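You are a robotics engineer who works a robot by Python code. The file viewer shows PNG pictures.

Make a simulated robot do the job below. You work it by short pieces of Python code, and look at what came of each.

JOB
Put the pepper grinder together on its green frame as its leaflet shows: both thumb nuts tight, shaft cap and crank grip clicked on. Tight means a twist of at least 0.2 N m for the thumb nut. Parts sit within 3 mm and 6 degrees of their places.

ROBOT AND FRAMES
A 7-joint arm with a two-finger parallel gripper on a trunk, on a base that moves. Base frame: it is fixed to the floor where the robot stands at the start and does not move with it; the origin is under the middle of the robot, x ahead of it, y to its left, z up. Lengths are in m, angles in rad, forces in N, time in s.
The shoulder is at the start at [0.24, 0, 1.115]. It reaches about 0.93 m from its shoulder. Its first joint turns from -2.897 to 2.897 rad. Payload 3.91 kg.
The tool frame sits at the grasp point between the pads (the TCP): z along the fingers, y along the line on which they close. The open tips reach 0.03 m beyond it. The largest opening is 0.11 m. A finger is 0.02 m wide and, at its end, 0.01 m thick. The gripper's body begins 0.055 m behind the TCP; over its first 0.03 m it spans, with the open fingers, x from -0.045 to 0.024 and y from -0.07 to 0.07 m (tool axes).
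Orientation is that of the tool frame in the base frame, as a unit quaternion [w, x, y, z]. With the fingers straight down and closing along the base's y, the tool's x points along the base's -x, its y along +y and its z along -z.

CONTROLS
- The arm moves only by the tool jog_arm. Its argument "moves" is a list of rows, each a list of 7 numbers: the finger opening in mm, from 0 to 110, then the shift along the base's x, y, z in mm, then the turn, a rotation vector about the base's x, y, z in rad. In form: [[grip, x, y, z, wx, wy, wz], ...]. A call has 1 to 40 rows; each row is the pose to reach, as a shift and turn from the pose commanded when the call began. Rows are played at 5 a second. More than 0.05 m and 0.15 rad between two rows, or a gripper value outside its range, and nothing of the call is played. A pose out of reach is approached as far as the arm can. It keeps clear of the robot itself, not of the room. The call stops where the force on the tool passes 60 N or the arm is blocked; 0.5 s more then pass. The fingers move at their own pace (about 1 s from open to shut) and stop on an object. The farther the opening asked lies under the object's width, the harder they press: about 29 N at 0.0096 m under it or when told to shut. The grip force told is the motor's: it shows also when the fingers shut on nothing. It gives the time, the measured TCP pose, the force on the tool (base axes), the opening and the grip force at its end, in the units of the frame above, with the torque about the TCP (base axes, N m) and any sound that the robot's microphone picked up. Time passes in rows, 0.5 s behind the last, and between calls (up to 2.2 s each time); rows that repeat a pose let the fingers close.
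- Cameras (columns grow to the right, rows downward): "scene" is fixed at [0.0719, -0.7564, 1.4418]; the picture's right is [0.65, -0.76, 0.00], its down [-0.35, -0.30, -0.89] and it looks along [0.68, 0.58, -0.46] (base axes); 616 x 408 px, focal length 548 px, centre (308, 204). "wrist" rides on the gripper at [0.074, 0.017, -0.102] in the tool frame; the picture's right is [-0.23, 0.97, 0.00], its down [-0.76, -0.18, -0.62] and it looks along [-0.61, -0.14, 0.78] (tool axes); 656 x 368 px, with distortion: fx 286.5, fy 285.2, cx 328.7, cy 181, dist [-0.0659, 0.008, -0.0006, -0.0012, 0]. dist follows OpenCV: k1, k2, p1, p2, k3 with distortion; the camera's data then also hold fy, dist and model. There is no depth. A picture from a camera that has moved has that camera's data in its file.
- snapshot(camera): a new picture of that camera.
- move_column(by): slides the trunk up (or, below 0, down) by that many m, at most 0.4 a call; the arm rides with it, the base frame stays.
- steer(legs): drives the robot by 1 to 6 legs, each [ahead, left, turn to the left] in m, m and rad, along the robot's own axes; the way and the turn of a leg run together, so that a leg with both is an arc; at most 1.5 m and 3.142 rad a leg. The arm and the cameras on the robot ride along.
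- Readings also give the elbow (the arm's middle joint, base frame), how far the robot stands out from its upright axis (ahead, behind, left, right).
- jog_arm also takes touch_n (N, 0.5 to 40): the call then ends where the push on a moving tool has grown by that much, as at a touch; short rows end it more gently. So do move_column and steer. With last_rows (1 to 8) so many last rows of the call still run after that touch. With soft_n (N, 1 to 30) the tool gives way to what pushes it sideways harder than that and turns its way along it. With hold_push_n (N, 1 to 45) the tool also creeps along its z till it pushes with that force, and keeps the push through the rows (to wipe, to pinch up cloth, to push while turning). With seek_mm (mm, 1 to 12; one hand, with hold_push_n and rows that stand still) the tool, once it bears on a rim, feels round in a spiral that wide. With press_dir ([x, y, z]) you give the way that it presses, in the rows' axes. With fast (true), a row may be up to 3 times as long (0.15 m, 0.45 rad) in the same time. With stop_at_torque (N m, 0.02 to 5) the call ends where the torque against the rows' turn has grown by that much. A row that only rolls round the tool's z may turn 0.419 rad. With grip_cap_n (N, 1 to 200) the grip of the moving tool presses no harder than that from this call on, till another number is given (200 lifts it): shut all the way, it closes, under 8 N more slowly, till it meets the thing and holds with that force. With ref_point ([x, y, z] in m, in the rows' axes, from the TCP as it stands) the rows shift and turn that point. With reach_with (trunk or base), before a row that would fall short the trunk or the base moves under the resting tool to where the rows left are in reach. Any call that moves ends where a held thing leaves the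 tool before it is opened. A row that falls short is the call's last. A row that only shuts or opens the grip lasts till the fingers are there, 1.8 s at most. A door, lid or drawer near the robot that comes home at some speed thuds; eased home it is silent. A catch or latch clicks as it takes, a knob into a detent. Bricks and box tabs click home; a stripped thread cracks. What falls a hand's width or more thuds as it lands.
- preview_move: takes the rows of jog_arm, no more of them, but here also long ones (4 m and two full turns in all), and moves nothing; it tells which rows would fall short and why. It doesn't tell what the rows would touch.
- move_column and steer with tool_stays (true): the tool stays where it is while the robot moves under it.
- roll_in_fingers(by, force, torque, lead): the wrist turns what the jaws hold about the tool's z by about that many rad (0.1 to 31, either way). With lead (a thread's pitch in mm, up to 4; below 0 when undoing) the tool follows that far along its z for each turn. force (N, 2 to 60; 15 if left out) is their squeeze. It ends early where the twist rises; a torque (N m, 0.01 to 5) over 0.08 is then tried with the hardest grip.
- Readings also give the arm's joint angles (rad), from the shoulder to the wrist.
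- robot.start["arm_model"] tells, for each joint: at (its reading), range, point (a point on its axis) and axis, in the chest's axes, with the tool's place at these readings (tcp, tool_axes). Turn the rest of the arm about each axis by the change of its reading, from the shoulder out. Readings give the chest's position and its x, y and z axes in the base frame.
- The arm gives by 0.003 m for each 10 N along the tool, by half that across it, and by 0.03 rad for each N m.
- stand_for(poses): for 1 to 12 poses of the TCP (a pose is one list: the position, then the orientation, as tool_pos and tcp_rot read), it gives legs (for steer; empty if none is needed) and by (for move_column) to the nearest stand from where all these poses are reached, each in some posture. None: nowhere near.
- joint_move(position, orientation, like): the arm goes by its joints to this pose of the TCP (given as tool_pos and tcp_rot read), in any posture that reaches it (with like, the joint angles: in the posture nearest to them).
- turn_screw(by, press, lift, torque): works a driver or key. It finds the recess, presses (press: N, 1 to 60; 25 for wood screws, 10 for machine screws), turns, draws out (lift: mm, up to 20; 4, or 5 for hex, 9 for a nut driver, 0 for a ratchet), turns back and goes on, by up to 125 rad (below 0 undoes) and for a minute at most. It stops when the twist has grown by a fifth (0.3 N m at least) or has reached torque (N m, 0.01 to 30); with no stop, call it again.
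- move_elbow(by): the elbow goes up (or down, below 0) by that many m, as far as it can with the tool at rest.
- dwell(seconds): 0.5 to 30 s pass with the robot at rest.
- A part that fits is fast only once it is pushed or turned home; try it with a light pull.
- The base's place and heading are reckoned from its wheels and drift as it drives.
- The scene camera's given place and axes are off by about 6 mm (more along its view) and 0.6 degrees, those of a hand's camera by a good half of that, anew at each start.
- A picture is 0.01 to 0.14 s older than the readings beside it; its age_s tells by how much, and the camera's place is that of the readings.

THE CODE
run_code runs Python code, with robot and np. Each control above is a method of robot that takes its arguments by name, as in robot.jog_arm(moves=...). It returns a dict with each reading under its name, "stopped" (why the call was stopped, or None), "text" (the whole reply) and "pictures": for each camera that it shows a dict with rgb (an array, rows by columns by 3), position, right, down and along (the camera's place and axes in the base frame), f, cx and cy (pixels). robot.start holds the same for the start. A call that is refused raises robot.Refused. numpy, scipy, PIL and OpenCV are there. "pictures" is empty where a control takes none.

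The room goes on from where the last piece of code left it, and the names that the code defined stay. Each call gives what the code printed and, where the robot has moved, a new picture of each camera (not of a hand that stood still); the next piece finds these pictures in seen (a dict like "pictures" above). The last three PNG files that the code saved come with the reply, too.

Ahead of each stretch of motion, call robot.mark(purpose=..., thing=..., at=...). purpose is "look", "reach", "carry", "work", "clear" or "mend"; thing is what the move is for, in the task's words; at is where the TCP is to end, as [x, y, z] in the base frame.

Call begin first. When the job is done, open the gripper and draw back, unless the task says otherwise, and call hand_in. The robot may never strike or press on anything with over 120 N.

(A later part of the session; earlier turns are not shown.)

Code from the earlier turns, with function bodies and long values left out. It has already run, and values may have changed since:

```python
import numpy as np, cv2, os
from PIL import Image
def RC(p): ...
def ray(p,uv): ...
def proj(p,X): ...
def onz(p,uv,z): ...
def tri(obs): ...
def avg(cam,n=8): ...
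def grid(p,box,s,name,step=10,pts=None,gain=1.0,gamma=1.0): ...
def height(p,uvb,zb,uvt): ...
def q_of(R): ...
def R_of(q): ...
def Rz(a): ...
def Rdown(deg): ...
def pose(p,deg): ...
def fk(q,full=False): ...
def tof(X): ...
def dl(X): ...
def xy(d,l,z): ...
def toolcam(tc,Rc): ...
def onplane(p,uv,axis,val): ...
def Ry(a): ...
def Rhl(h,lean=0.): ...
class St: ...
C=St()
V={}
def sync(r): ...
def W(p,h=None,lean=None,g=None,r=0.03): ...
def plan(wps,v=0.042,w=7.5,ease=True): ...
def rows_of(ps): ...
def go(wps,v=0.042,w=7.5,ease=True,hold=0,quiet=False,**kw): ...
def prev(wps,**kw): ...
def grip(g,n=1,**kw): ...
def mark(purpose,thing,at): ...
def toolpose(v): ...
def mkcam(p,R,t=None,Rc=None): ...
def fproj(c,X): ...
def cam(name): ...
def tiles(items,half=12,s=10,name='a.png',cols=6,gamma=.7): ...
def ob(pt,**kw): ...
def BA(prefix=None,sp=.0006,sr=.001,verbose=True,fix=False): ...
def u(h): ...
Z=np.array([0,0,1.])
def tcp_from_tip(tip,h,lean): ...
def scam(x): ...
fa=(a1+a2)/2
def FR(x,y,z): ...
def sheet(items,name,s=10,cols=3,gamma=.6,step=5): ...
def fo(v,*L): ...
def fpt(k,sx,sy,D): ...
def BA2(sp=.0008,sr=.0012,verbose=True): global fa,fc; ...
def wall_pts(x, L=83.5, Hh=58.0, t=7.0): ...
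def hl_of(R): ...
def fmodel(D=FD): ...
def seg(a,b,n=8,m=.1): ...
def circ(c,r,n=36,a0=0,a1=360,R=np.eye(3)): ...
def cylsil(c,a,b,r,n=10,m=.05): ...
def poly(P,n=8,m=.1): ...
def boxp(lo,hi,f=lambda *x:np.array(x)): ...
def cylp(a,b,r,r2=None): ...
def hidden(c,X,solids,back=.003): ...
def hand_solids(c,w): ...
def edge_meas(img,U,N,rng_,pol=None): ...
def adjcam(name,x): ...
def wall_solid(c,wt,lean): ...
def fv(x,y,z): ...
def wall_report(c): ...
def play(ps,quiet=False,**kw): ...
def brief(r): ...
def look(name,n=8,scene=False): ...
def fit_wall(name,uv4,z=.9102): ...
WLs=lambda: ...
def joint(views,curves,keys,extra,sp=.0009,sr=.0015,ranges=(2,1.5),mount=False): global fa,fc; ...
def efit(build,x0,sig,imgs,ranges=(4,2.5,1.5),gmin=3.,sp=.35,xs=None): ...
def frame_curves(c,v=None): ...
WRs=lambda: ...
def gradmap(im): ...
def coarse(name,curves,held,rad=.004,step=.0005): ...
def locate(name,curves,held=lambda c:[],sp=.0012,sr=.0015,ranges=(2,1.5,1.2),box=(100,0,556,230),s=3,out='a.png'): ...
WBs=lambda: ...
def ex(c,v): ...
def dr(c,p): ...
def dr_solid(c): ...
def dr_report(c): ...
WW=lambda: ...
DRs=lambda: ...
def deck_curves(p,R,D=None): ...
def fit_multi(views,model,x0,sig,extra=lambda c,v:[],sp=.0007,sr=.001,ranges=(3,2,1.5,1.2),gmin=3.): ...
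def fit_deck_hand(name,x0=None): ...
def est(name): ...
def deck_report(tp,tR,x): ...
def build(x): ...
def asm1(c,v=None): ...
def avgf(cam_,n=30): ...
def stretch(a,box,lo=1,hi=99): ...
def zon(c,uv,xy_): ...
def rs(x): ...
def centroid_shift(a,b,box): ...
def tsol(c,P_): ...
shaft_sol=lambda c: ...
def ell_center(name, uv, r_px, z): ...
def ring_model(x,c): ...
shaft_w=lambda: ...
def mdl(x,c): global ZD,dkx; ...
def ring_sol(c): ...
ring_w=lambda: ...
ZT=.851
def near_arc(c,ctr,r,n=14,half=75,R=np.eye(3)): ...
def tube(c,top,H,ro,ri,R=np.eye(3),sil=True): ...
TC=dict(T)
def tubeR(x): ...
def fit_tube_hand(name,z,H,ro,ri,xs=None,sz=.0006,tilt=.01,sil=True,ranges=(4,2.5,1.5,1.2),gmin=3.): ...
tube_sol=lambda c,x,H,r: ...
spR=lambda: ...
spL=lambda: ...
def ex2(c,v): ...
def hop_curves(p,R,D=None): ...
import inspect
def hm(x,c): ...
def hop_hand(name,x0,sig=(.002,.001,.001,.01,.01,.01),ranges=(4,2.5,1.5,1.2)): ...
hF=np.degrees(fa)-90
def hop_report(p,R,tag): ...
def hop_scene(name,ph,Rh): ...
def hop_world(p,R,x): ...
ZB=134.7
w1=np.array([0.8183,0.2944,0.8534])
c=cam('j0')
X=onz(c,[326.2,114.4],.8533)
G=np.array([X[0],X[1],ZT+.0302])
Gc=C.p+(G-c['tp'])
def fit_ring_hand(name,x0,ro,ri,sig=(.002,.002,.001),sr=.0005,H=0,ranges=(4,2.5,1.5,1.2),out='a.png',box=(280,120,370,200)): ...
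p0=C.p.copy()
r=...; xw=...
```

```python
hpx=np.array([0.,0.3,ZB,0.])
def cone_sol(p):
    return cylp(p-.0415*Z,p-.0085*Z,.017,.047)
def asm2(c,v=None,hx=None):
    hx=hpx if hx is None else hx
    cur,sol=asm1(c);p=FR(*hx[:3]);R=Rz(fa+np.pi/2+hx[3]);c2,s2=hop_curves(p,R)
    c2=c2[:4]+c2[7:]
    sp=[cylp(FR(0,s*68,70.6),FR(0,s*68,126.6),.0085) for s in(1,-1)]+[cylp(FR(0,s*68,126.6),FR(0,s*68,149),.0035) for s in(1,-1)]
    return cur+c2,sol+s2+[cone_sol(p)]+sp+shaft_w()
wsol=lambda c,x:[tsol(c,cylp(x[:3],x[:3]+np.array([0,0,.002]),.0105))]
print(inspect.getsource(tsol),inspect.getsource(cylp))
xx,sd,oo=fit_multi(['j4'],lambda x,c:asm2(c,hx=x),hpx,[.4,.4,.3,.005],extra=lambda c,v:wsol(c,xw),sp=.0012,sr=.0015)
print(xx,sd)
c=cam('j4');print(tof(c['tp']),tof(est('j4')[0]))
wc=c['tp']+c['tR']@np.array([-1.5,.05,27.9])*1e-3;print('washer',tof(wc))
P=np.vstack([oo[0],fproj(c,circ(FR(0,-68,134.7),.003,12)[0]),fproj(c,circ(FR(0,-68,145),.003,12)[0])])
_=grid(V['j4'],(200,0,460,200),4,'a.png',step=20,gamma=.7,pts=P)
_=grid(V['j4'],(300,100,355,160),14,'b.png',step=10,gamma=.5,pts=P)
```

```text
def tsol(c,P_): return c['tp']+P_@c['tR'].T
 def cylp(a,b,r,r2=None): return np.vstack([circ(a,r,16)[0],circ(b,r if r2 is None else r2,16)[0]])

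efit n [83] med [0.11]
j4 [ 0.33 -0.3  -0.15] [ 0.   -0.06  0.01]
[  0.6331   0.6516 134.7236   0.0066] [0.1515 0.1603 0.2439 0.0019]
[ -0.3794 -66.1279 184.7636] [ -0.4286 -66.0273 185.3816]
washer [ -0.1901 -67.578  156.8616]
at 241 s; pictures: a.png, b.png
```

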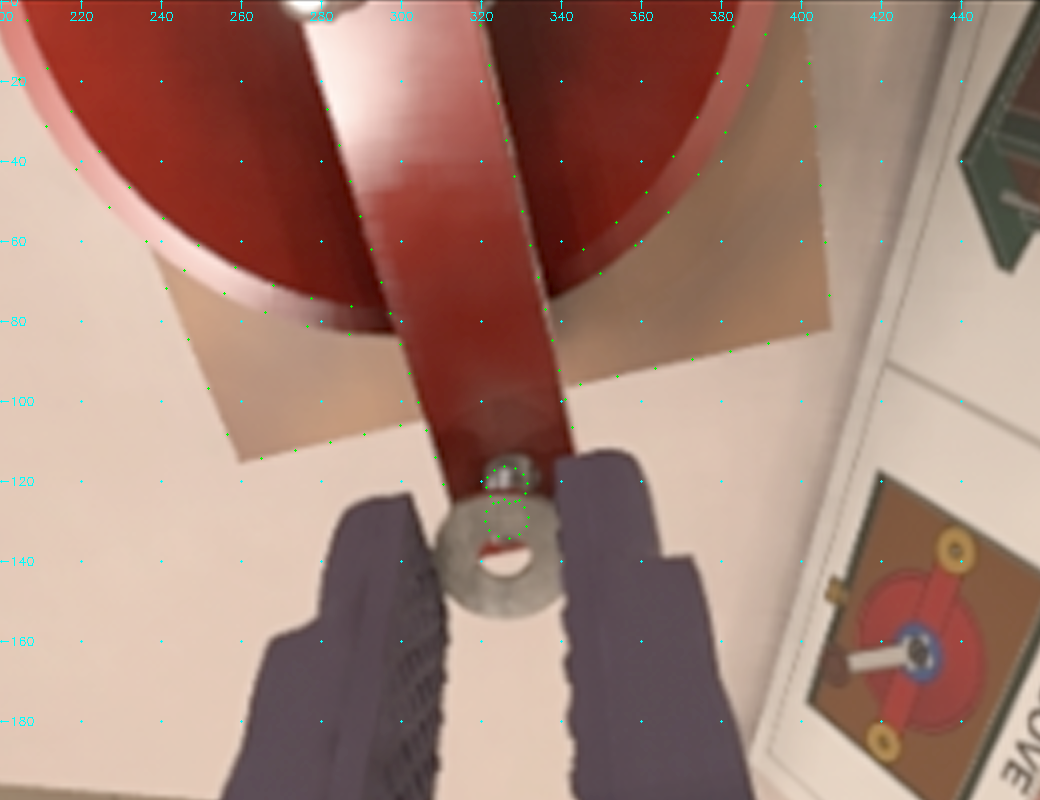

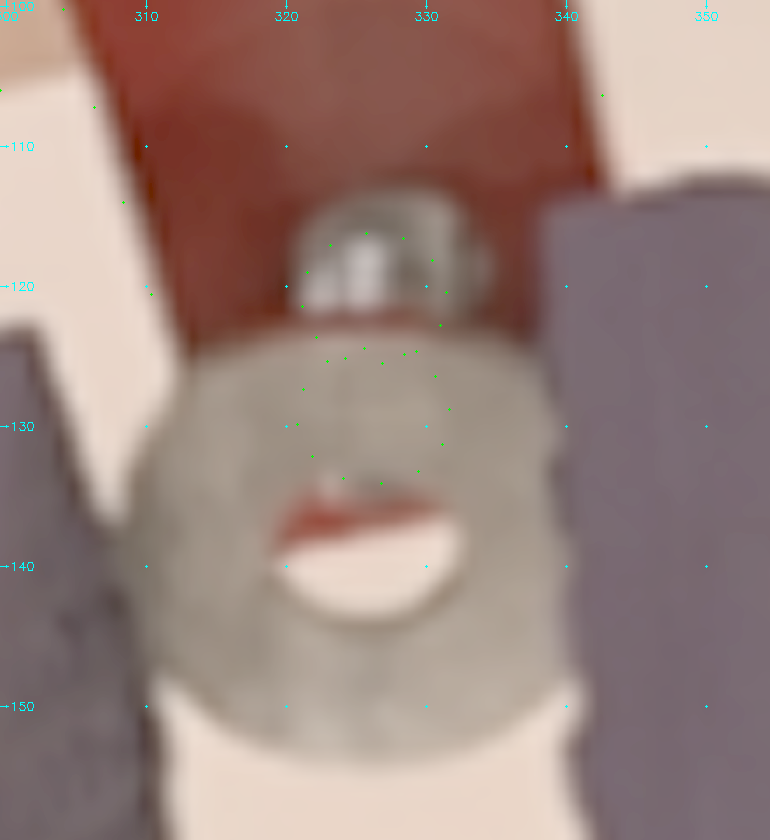

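```python
hpx=xx.copy()
p2=C.p+fv(.2,-.35,0)
r=go([W(p2-.002*Z,r=0),W(p2-.0215*Z)],v=.004,ease=False,touch_n=2.5)
look('j5',scene=True)
xw2=fit_ring_hand('j5',xw[:3],.0096,.0032,box=(280,100,370,180))
c=locate('j5',asm2,lambda c:wsol(c,xw),out=None)
```

```text
time: 242.8 | tool_pos: [0.6525, -0.4888, 1.0183] | contact_force: [0.1, 0.0, 0.4] | torque: [0.0, -0.02, -0.04] | width: 0.0171 | gripper_force: 11.4 | joint angles: [0.503, 1.827, 1.658, 1.183, -1.838, -1.592, -0.449] | stopped in row 6: the force on the tool changed by as much as was asked; the commanded pose now lies on the row's line, as far along as the tool got
  cmd [ 0.6535 -0.4912  1.0184] h -82.88 meas-cmd mm [-1.   2.4 -0.1] rot deg [ 0.1  -0.24 -0.31] chest z 1.1206
efit n [46] med [0.31]
j5 [-1.65  0.86 27.91  9.86  2.51] sd [0.54 0.15 0.95 0.1  0.07]
efit n [90] med [0.12]
j5 adj mm [ 0.37 -0.48 -0.44] deg [ 0.03 -0.03 -0.03] sd [0.07 0.12 0.18] tcp in frame [  0.19 -65.46 166.34] hl [-83.12   0.09   0.26] act-cmd [-0.6  3.4  1.1]
at 243 s; pictures: scene, wrist, a.png
```

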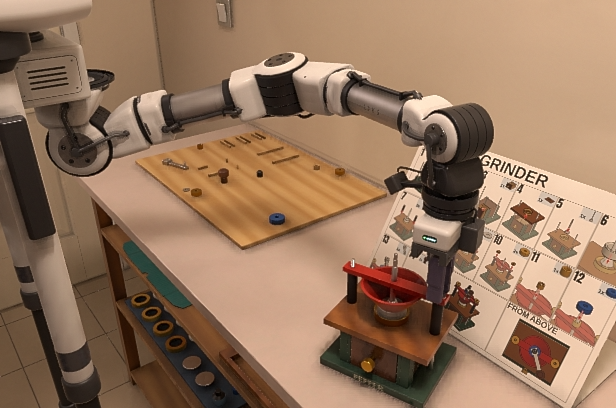

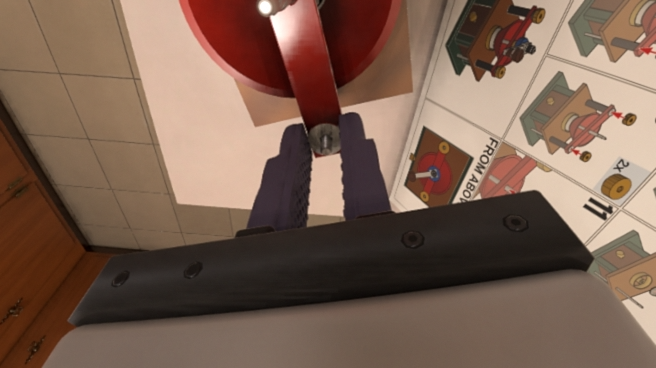

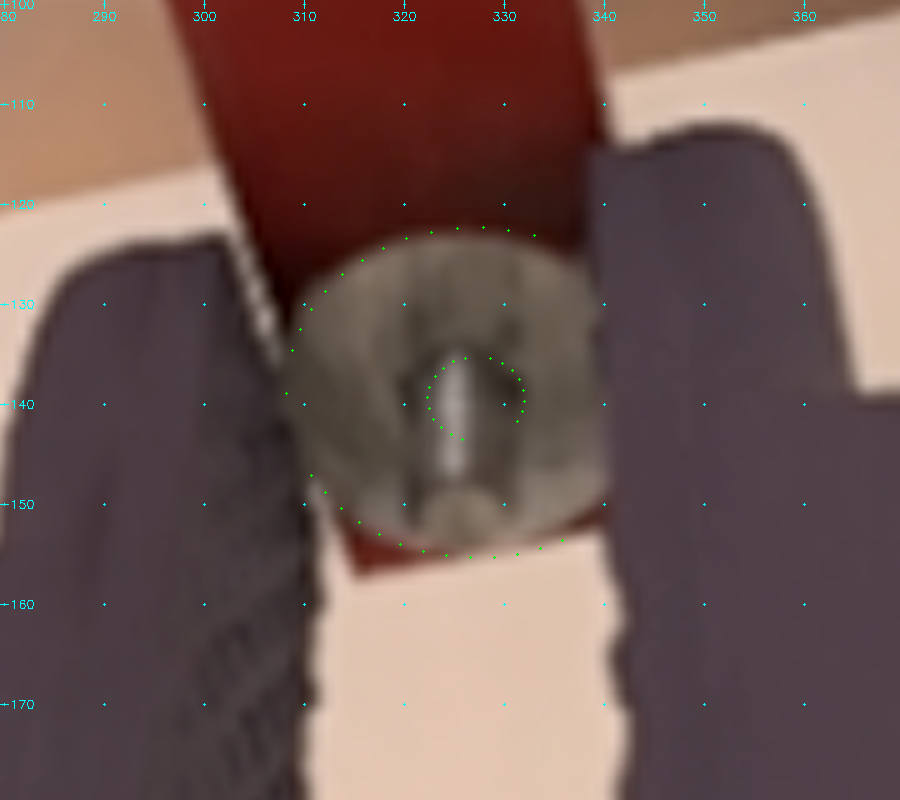

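```python
mark('clear','washer',FR(0,-68,240))
r=grip(27,1,quiet=True)
p0=C.p.copy()
Hv=np.array([w1[0],w1[1]-.003,.908])
mark('reach','washer',[w1[0],w1[1],.8812])
r=go([W(p0+.085*Z,g=28,r=.025),W([.74,-.1,1.08],-92,r=.12),W(Hv+.045*Z,-100,r=.04),W(Hv,-100)])
look('k0',scene=True)
U=fproj(cam('k0'),w1[None])[0];print(U)
xw=fit_ring_hand('k0',np.r_[(cam('k0')['tR'].T@(w1-cam('k0')['tp']))],.0095,.0033,sig=(.002,.002,.0001),box=(280,80,370,160))
_=grid(V['k0_s'],(400,260,480,320),10,'b.png',step=20,gamma=.7)
```

```text
time: 249.0 | tool_pos: [0.8169, 0.2953, 0.9104] | contact_force: [0.0, -0.3, -0.5] | torque: [0.01, -0.03, -0.03] | width: 0.0271 | gripper_force: 0.1 | joint angles: [-1.868, 1.47, 1.539, 2.285, -1.513, -1.656, 1.11]
  cmd [0.8183 0.2914 0.908 ] h -100.0 meas-cmd mm [-1.4  3.9  2.4] rot deg [-0.1  -0.24 -0.14] chest z 1.1202
[330.4007 113.6652]
efit n [72] med [0.09]
k0 [ 0.12  1.08 55.84  9.52  3.21] sd [0.06 0.04 0.1  0.03 0.05]
at 249 s; pictures: scene, wrist, a.png, b.png
```

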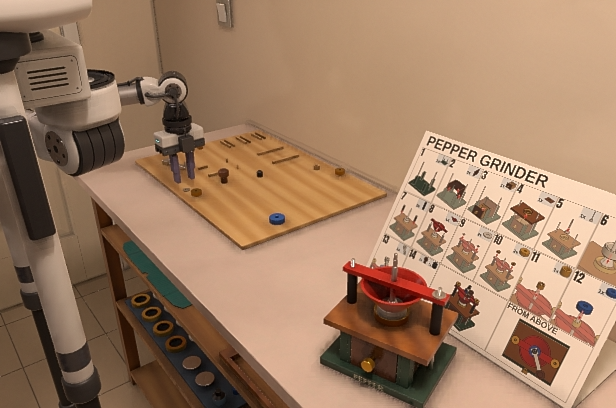

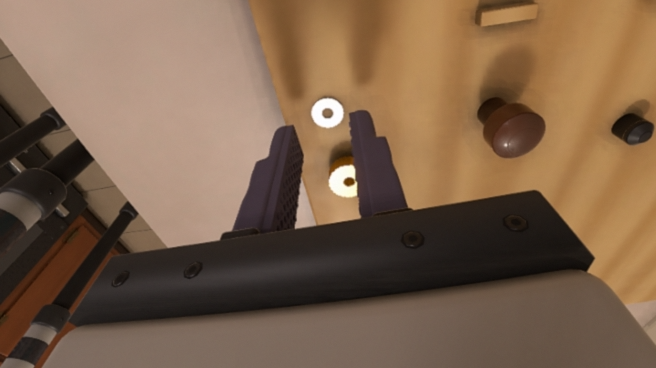

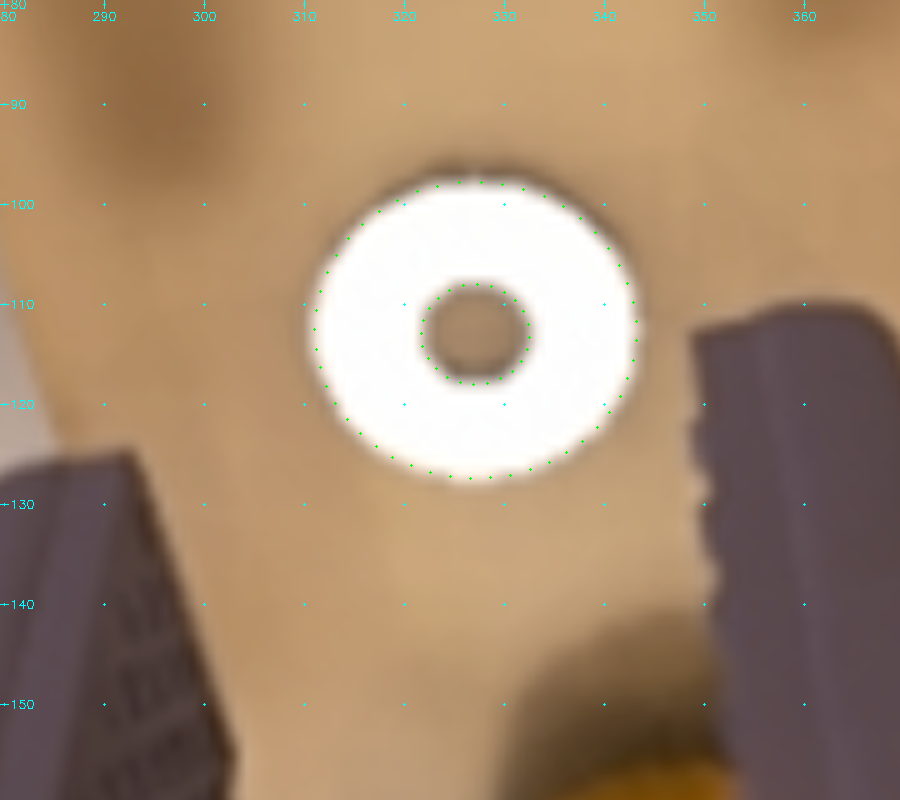

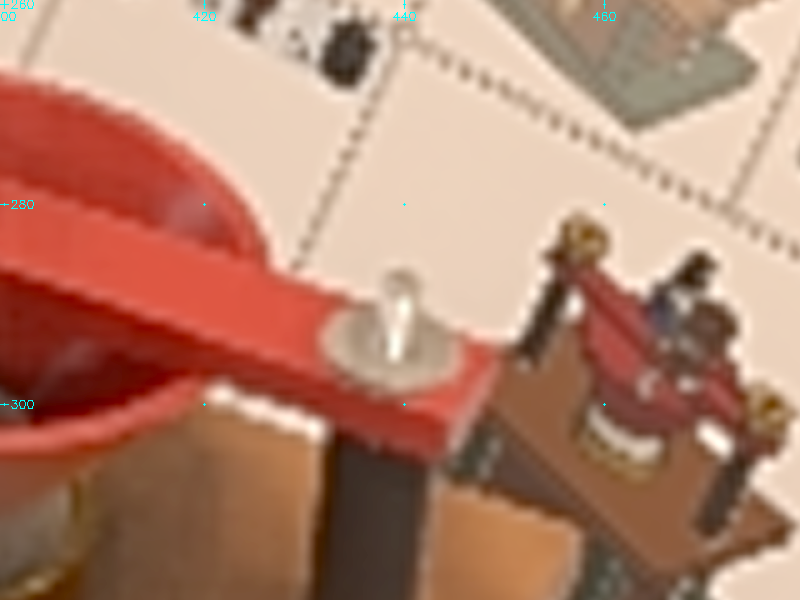

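```python
c=cam('k0');Gc=C.p+c['tR']@(xw[:3]-np.array([0,0,.0279]));print(Gc)
r=go(W(Gc+.002*Z),v=.02,quiet=True)
r=play([(C.p,C.R,28,C.h,C.lean)]*4+[(C.p,C.R,0,C.h,C.lean)]*2,hold_push_n=2,grip_cap_n=12)
look('k1')
xw=fit_ring_hand('k1',[0,0,.0279],.0096,.0032,box=(280,100,370,180))
```

```text
[0.8195 0.2913 0.8801]
time: 252.3 | tool_pos: [0.8191, 0.2939, 0.8828] | contact_force: [0.2, -0.7, 2.2] | mean force: [-0.67, 0.34, 1.38] | torque: [-0.04, 0.0, 0.03] | width: 0.0172 | gripper_force: 11.0 | joint angles: [-1.864, 1.435, 1.607, 2.276, -1.442, -1.63, 1.114]
  cmd [0.8195 0.2913 0.8821] h -100.0 meas-cmd mm [-0.4  2.6  0.7] rot deg [ 0.15 -0.18 -0.14] chest z 1.1203
efit n [54] med [0.07]
k1 [ 1.35  0.1  28.09  9.57  3.22] sd [0.52 0.14 0.95 0.08 0.05]
at 252 s; pictures: scene, wrist, a.png
```

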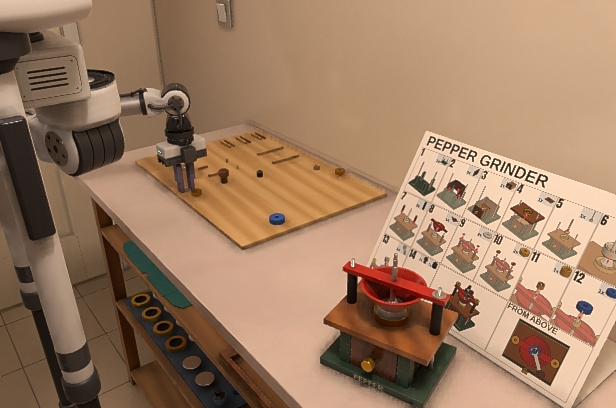

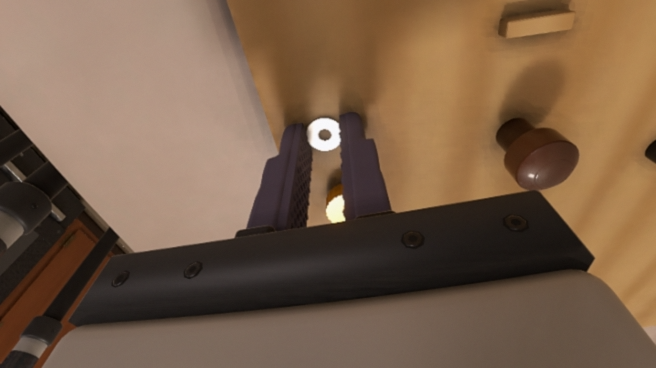

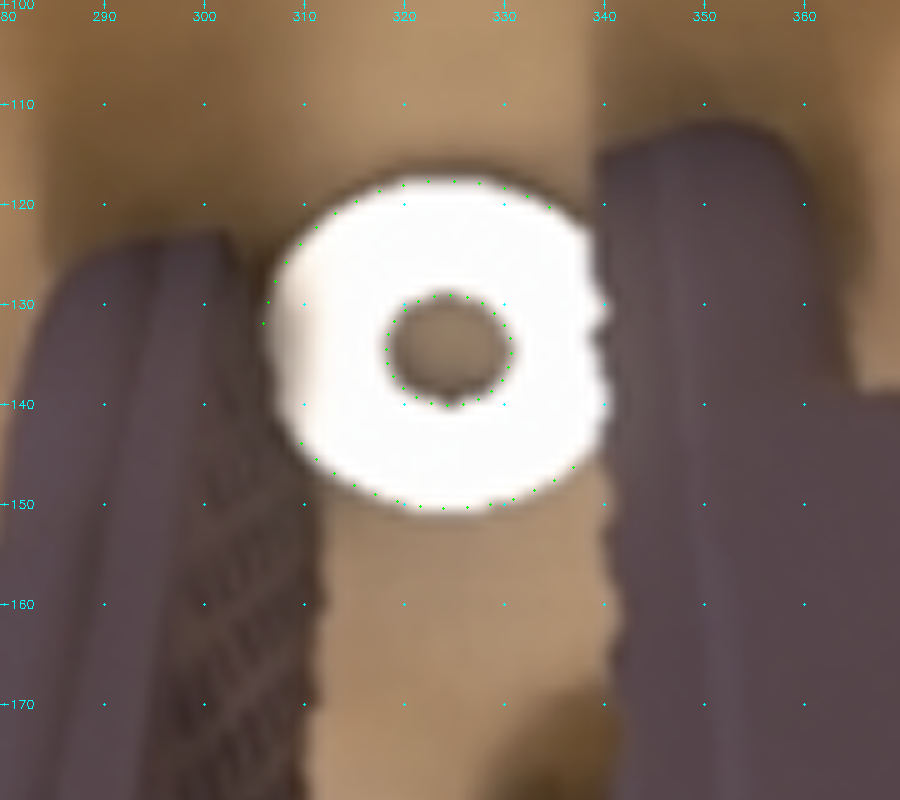

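```python
mark('carry','washer',FR(0,68,ZB+30.5))
p0=C.p.copy();xw=xw.copy()
off=Rhl(hF)@np.r_[xw[:2],0]
Tg=FR(0,68,186)-off-np.array([-.0007,.0025,0])
r=go([W(p0+.08*Z,r=.045),W([.73,-.1,1.08],-92,r=.12),W(Tg+.04*Z,hF,r=.03),W(Tg,hF)])
look('k2',scene=True)
xw2=fit_ring_hand('k2',xw[:3],.0096,.0032,box=(280,100,370,180))
c=locate('k2',asm2,lambda c:wsol(c,xw),out='b.png',box=(150,0,500,220))
wc=c['tp']+c['tR']@xw[:3];print('washer',tof(wc))
```

```text
time: 256.9 | tool_pos: [0.6352, -0.3548, 1.0409] | contact_force: [-0.5, 0.1, -0.4] | torque: [0.0, -0.03, -0.01] | width: 0.0172 | gripper_force: 11.3 | joint angles: [0.15, 1.885, 1.503, 1.766, -1.892, -1.578, -0.705]
  cmd [ 0.6369 -0.3593  1.0392] h -82.88 meas-cmd mm [-1.7  4.5  1.7] rot deg [ 0.17 -0.15  0.01] chest z 1.1201
efit n [54] med [0.16]
k2 [ 1.27  0.02 28.11  9.41  3.42] sd [0.52 0.15 0.95 0.08 0.05]
efit n [97] med [0.15]
k2 adj mm [ 0.48  1.35 -0.52] deg [ 0.13 -0.01 -0.01] sd [0.11 0.15 0.21] tcp in frame [ -1.47  68.59 187.56] hl [-82.83   0.21   0.12] act-cmd [-2.3  4.3  1.6]
washer [ -1.3076  70.0414 159.4741]
at 257 s; pictures: scene, wrist, a.png, b.png
```

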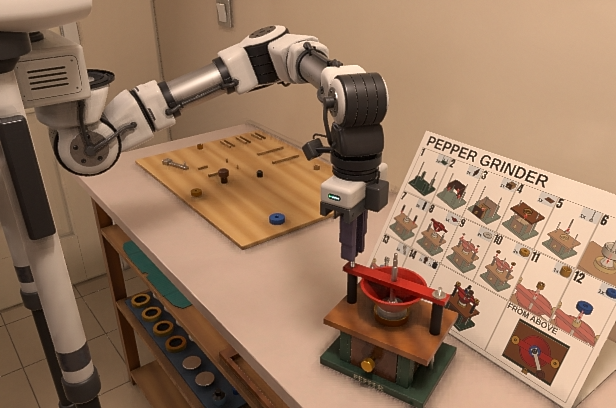

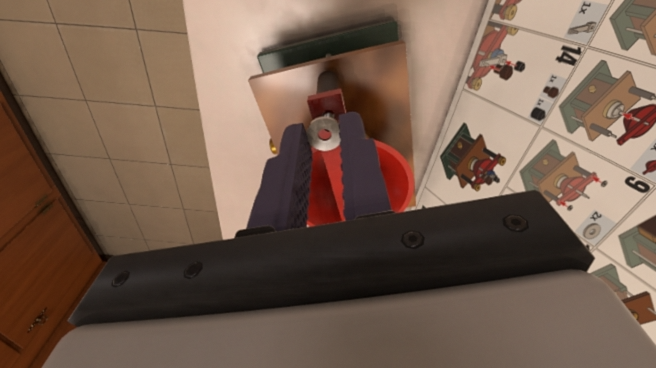

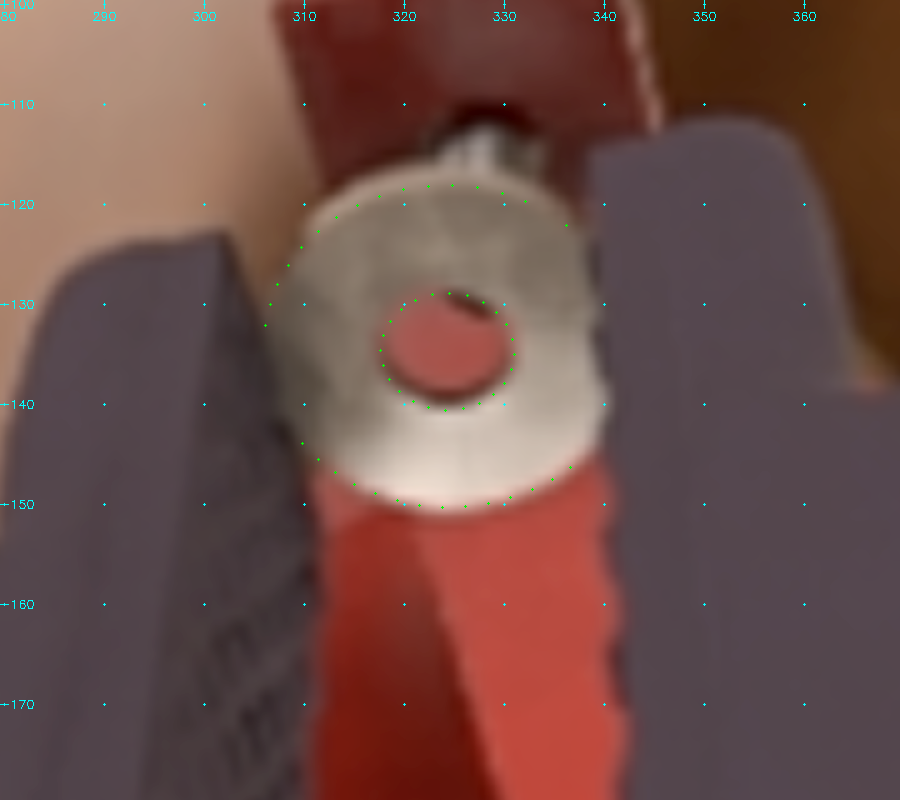

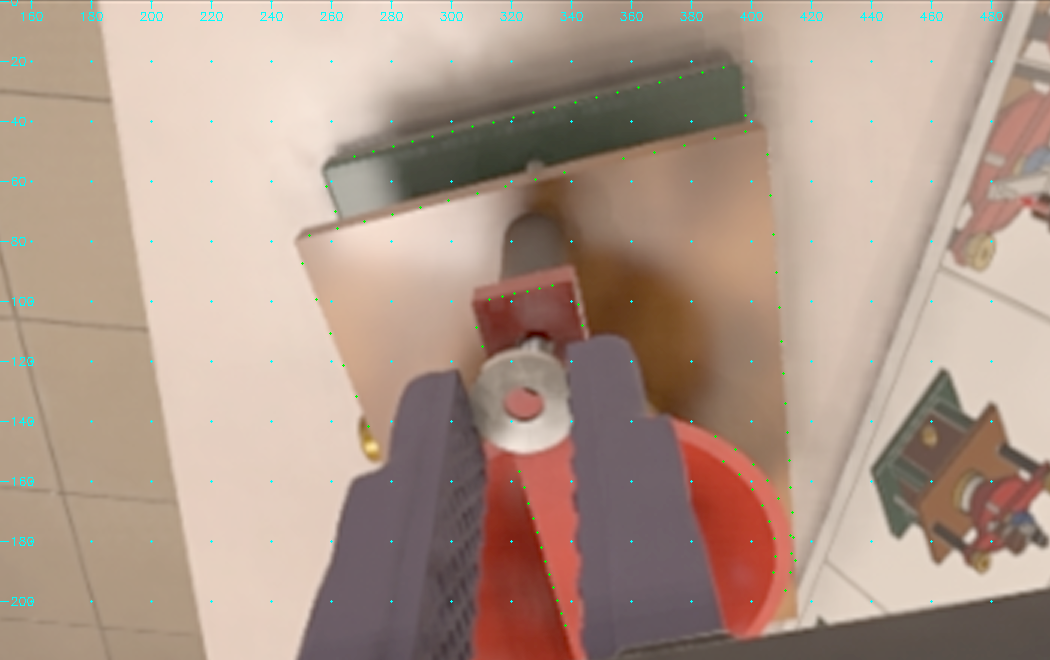

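```python
p2=C.p+fv(1.3,-2.0,0)
r=go(W(p2-.0065*Z),v=.005,ease=False,quiet=True)
look('k3')
c=locate('k3',asm2,lambda c:wsol(c,xw),out='b.png',box=(150,0,500,220))
wc=tof(c['tp']+c['tR']@xw[:3]);print('washer',wc)
e=np.array([0,68])-wc[:2]
if np.linalg.norm(e)<1.3:
    p2=C.p+fv(e[0]*.8,e[1]*.8,0);dz=(wc[2]-2-ZB+2)*1e-3
    r=go([W(p2-.001*Z,r=0),W(p2-dz*Z)],v=.004,ease=False,touch_n=2.5)
    look('k4',scene=True)
    c=locate('k4',asm2,lambda c:wsol(c,xw),out='b.png',box=(150,0,500,220))
    _=grid(V['k4'],(280,100,370,180),10,'a.png',step=10,gamma=.7)
```

```text
efit n [96] med [0.13]
k3 adj mm [ 0.85  0.64 -1.23] deg [ 0.02 -0.04 -0.02] sd [0.1  0.13 0.21] tcp in frame [  0.07  66.68 180.93] hl [-82.94   0.23  -0.01] act-cmd [-2.1  4.4  1.4]
washer [  0.175   68.1431 152.8459]
time: 259.3 | tool_pos: [0.6363, -0.3575, 1.0193] | contact_force: [0.1, 0.1, 2.1] | torque: [-0.06, 0.03, -0.01] | width: 0.0172 | gripper_force: 10.9 | joint angles: [0.15, 1.85, 1.529, 1.778, -1.855, -1.557, -0.709] | stopped in row 5: the force on the tool changed by as much as was asked; the commanded pose now lies on the row's line, as far along as the tool got
  cmd [ 0.6383 -0.3613  1.0179] h -82.88 meas-cmd mm [-2.   3.8  1.4] rot deg [ 0.25 -0.07  0.01] chest z 1.12
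efit n [96] med [0.19]
k4 adj mm [0.4  1.45 0.14] deg [ 0.   -0.02 -0.01] sd [0.08 0.12 0.2 ] tcp in frame [  0.65  67.5  166.5 ] hl [-82.93   0.2    0.05] act-cmd [-1.5  5.4  1.8]
at 259 s; pictures: scene, wrist, b.png, a.png
```

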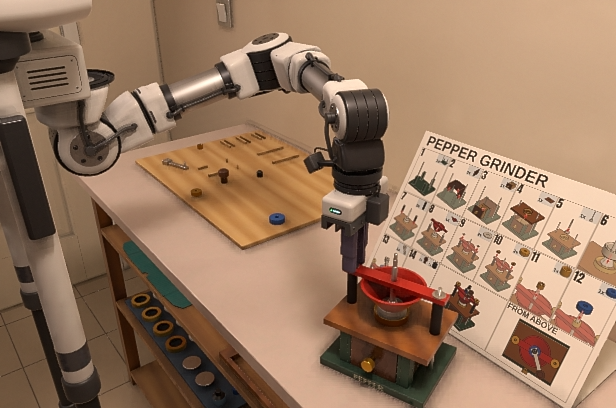

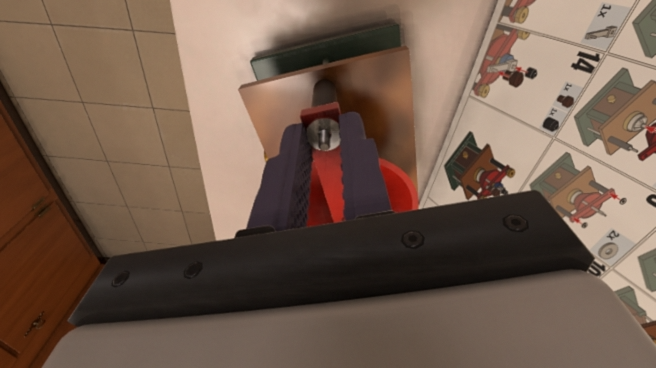

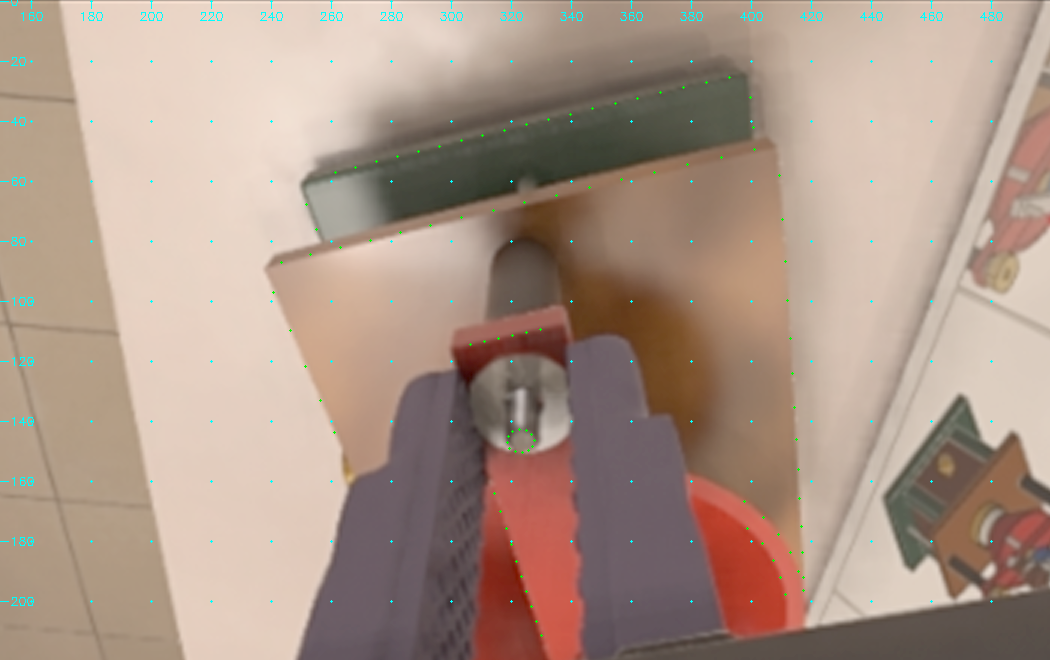

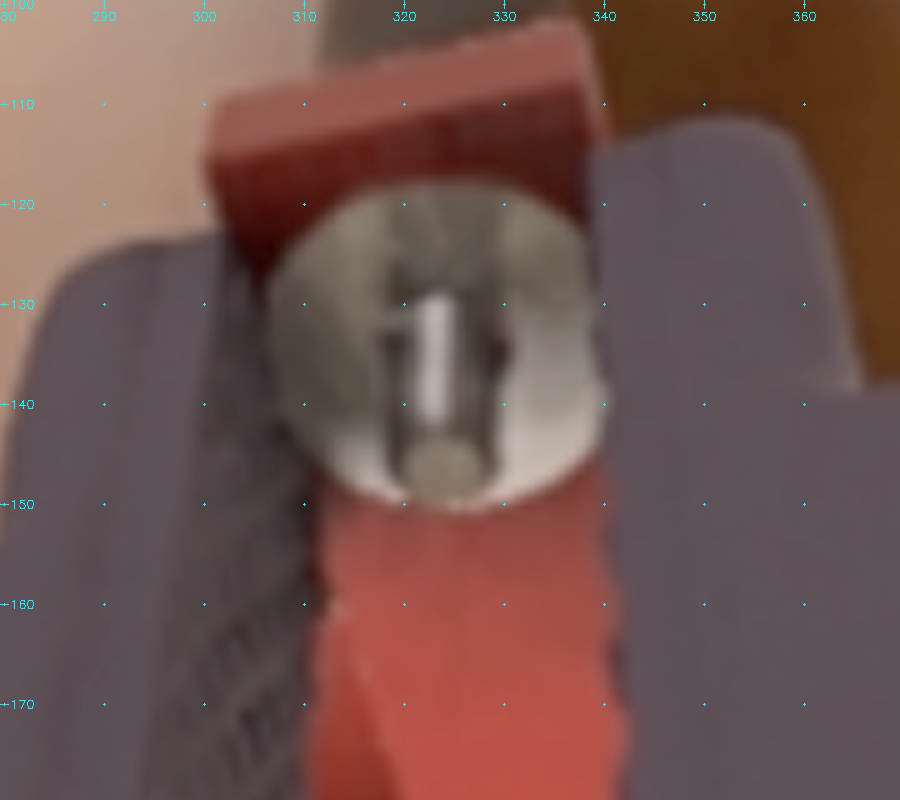

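```python
mark('clear','washer',FR(0,68,220))
r=grip(27,1,quiet=True,grip_cap_n=200)
p0=C.p.copy()
n1=np.array([0.8146,0.2492,0.8655]);n2=np.array([1.1413,0.0553,0.8649])
Hv=np.array([n1[0]+.0005,n1[1]-.003,.918])
mark('reach','thumb nut',[n1[0],n1[1],.8835])
r=go([W(p0+.06*Z,g=30,r=.025),W([.73,-.1,1.06],-92,g=40,r=.12),W(Hv+.04*Z,-100,r=.04),W(Hv,-100)])
look('l0',scene=True)
U=fproj(cam('l0'),n1[None])[0];print(U)
_=grid(V['l0'],(int(U[0])-40,int(U[1])-40,int(U[0])+40,int(U[1])+35),12,'a.png',step=10,gamma=.8)
_=grid(V['l0_s'],(330,240,470,320),7,'b.png',step=20,gamma=.7)
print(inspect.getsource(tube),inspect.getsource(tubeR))
```

```text
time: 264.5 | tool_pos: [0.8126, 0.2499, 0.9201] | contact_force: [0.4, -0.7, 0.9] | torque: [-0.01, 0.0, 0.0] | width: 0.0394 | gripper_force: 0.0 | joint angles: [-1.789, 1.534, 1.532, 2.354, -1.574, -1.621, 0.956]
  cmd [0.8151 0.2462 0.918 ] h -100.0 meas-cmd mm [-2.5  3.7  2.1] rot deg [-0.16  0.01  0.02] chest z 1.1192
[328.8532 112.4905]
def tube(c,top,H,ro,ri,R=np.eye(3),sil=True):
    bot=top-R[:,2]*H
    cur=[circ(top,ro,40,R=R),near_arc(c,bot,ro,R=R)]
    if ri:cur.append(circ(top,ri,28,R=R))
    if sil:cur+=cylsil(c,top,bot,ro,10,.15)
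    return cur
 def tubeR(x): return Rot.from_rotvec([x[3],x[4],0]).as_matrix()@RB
at 265 s; pictures: scene, wrist, a.png, b.png
```

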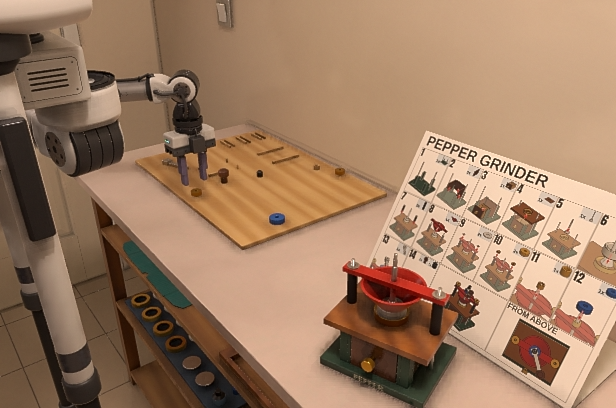

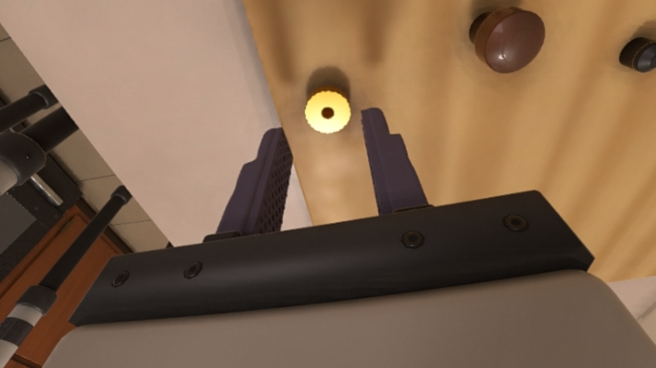

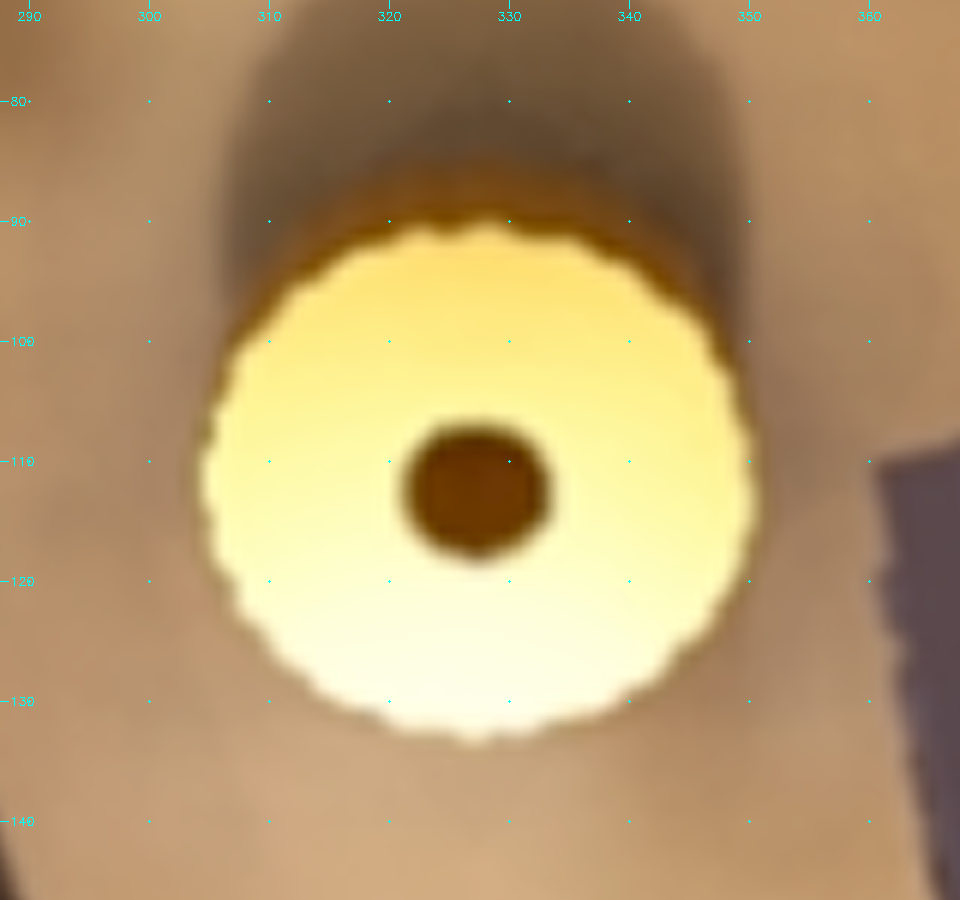

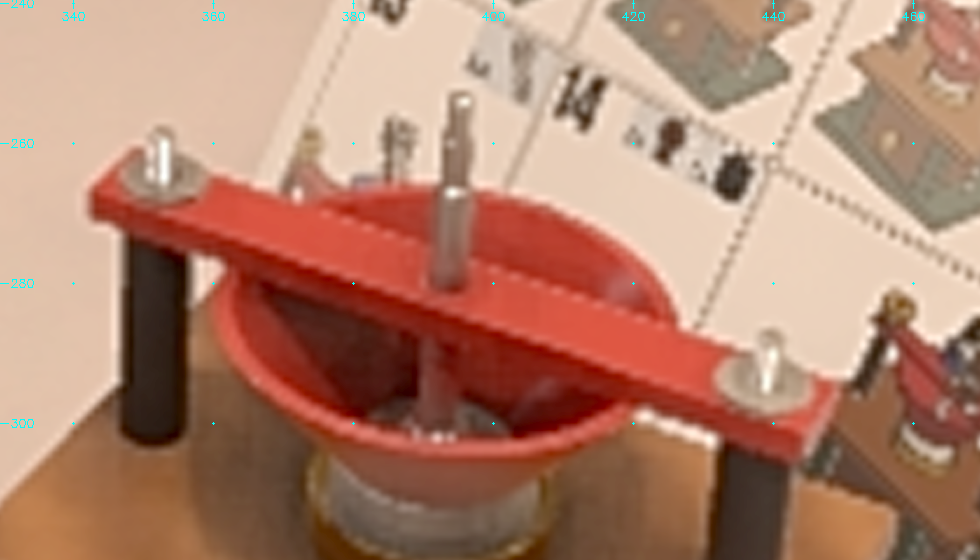

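```python
def nutm(x,c): return tube(c,x[:3],x[3],x[4],x[5])
xn,sd,oo=fit_multi(['l0','k0','k1','h7'],nutm,[.8140,.2495,.8655,.013,.0135,.0036],[.002,.002,.002,.002,.001,.0005],ranges=(3,2,1.5,1.2))
print(xn.round(4),(sd*1e3).round(2))
ims=[]
for v,o in zip(['l0','k0','k1','h7'],oo):
    U=fproj(cam(v),xn[None,:3])[0];ims.append(grid(V[v],(int(U[0])-35,int(U[1])-40,int(U[0])+35,int(U[1])+30),7,None,step=0,gamma=.7,pts=o))
Image.fromarray(np.vstack([np.hstack(ims[:2]),np.hstack(ims[2:])])).save('a.png')
c=cam('l0');print(c['tR'].T@(xn[:3]-c['tp']),c['tp'])
c=cam('l0_s');U=fproj(c,xn[None,:3])[0];_=grid(c,(int(U[0])-15,int(U[1])-10,int(U[0])+15,int(U[1])+15),25,'b.png',step=5,gamma=.7)
```

```text
efit n [100, 64, 22, 0] med [0.19, 0.15, 0.18, None]
l0 [0.09 0.44 0.11] [ 0.02 -0.    0.  ]
k0 [ 0.88 -0.81  0.03] [-0.   -0.01  0.  ]
k1 [-0.91  0.39  0.01] [ 0.  0. -0.]
h7 [0. 0. 0.] [0. 0. 0.]
[0.8136 0.2494 0.8643 0.0095 0.0134 0.0036] [0.5  0.96 1.33 0.22 0.13 0.05]
[-0.0001  0.0012  0.0568] [0.8126 0.2498 0.9211]
at 265 s; pictures: a.png, b.png
```

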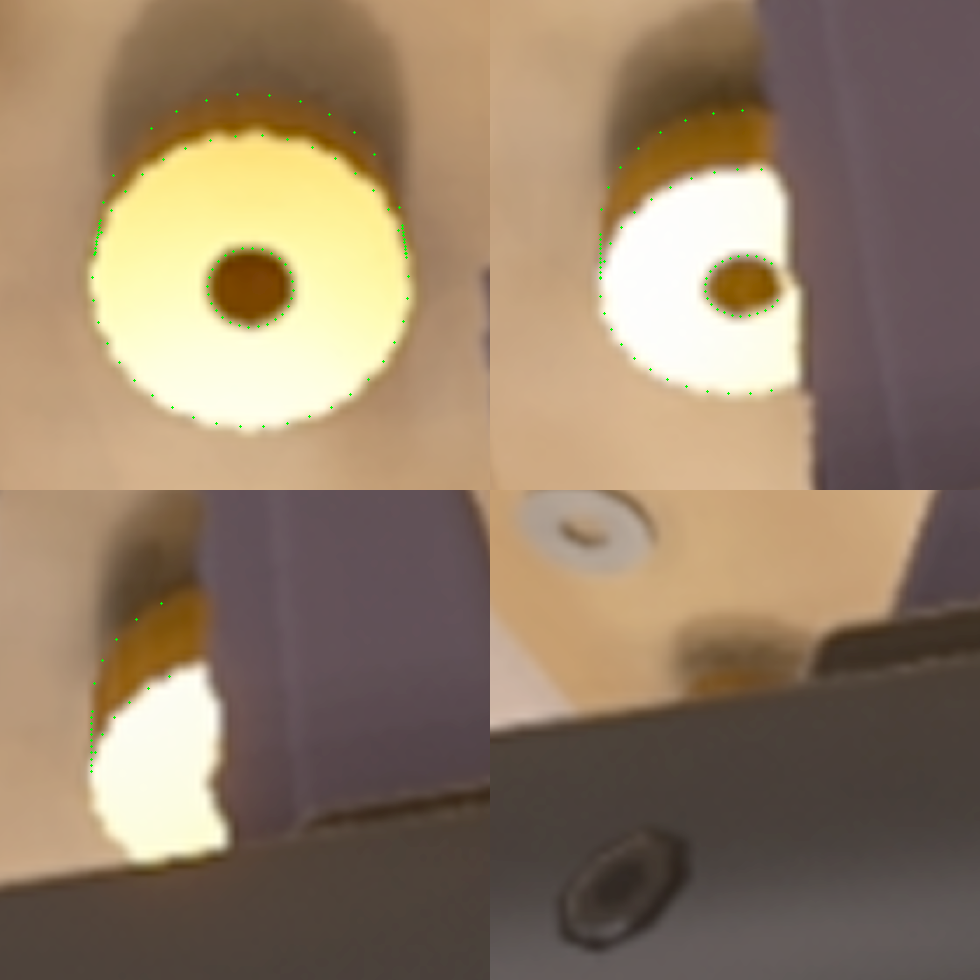

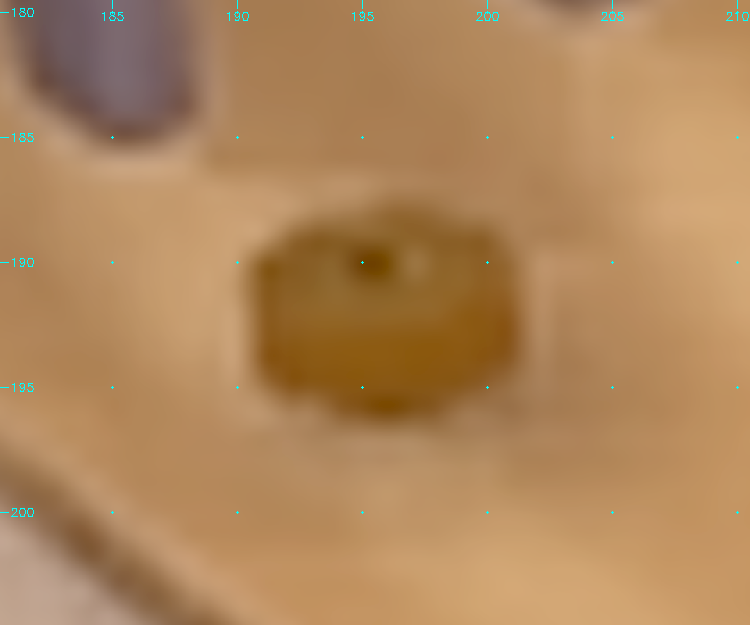

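```python
c=cam('l0');Gc=C.p+c['tR']@np.array([-.0001,.0012,0])-.0355*Z
r=go(W(Gc,g=37),v=.02)
look('l1')
x,b,o=fit_tube_hand('l1',.0205,.0105,.0134,.0036,sz=.001,tilt=.002)
_=grid(V['l1'],(280,100,370,180),10,'a.png',step=10,gamma=.8,pts=o)
```

```text
time: 266.2 | tool_pos: [0.8149, 0.2503, 0.8847] | contact_force: [0.4, 0.8, -0.6] | torque: [-0.08, -0.01, 0.0] | width: 0.0372 | gripper_force: 0.1 | joint angles: [-1.789, 1.489, 1.625, 2.346, -1.478, -1.588, 0.963]
  cmd [0.8163 0.2459 0.8825] h -100.0 meas-cmd mm [-1.4  4.4  2.2] rot deg [-0.15  0.18  0.02] chest z 1.1192
efit n [102] med [0.21]
l1 top [-0.67 -0.32 20.77] bottom [-0.68 -0.32 31.27] tilt [ 0.   -0.04] sd [0.15 0.05 0.26]
at 266 s; pictures: scene, wrist, a.png
```

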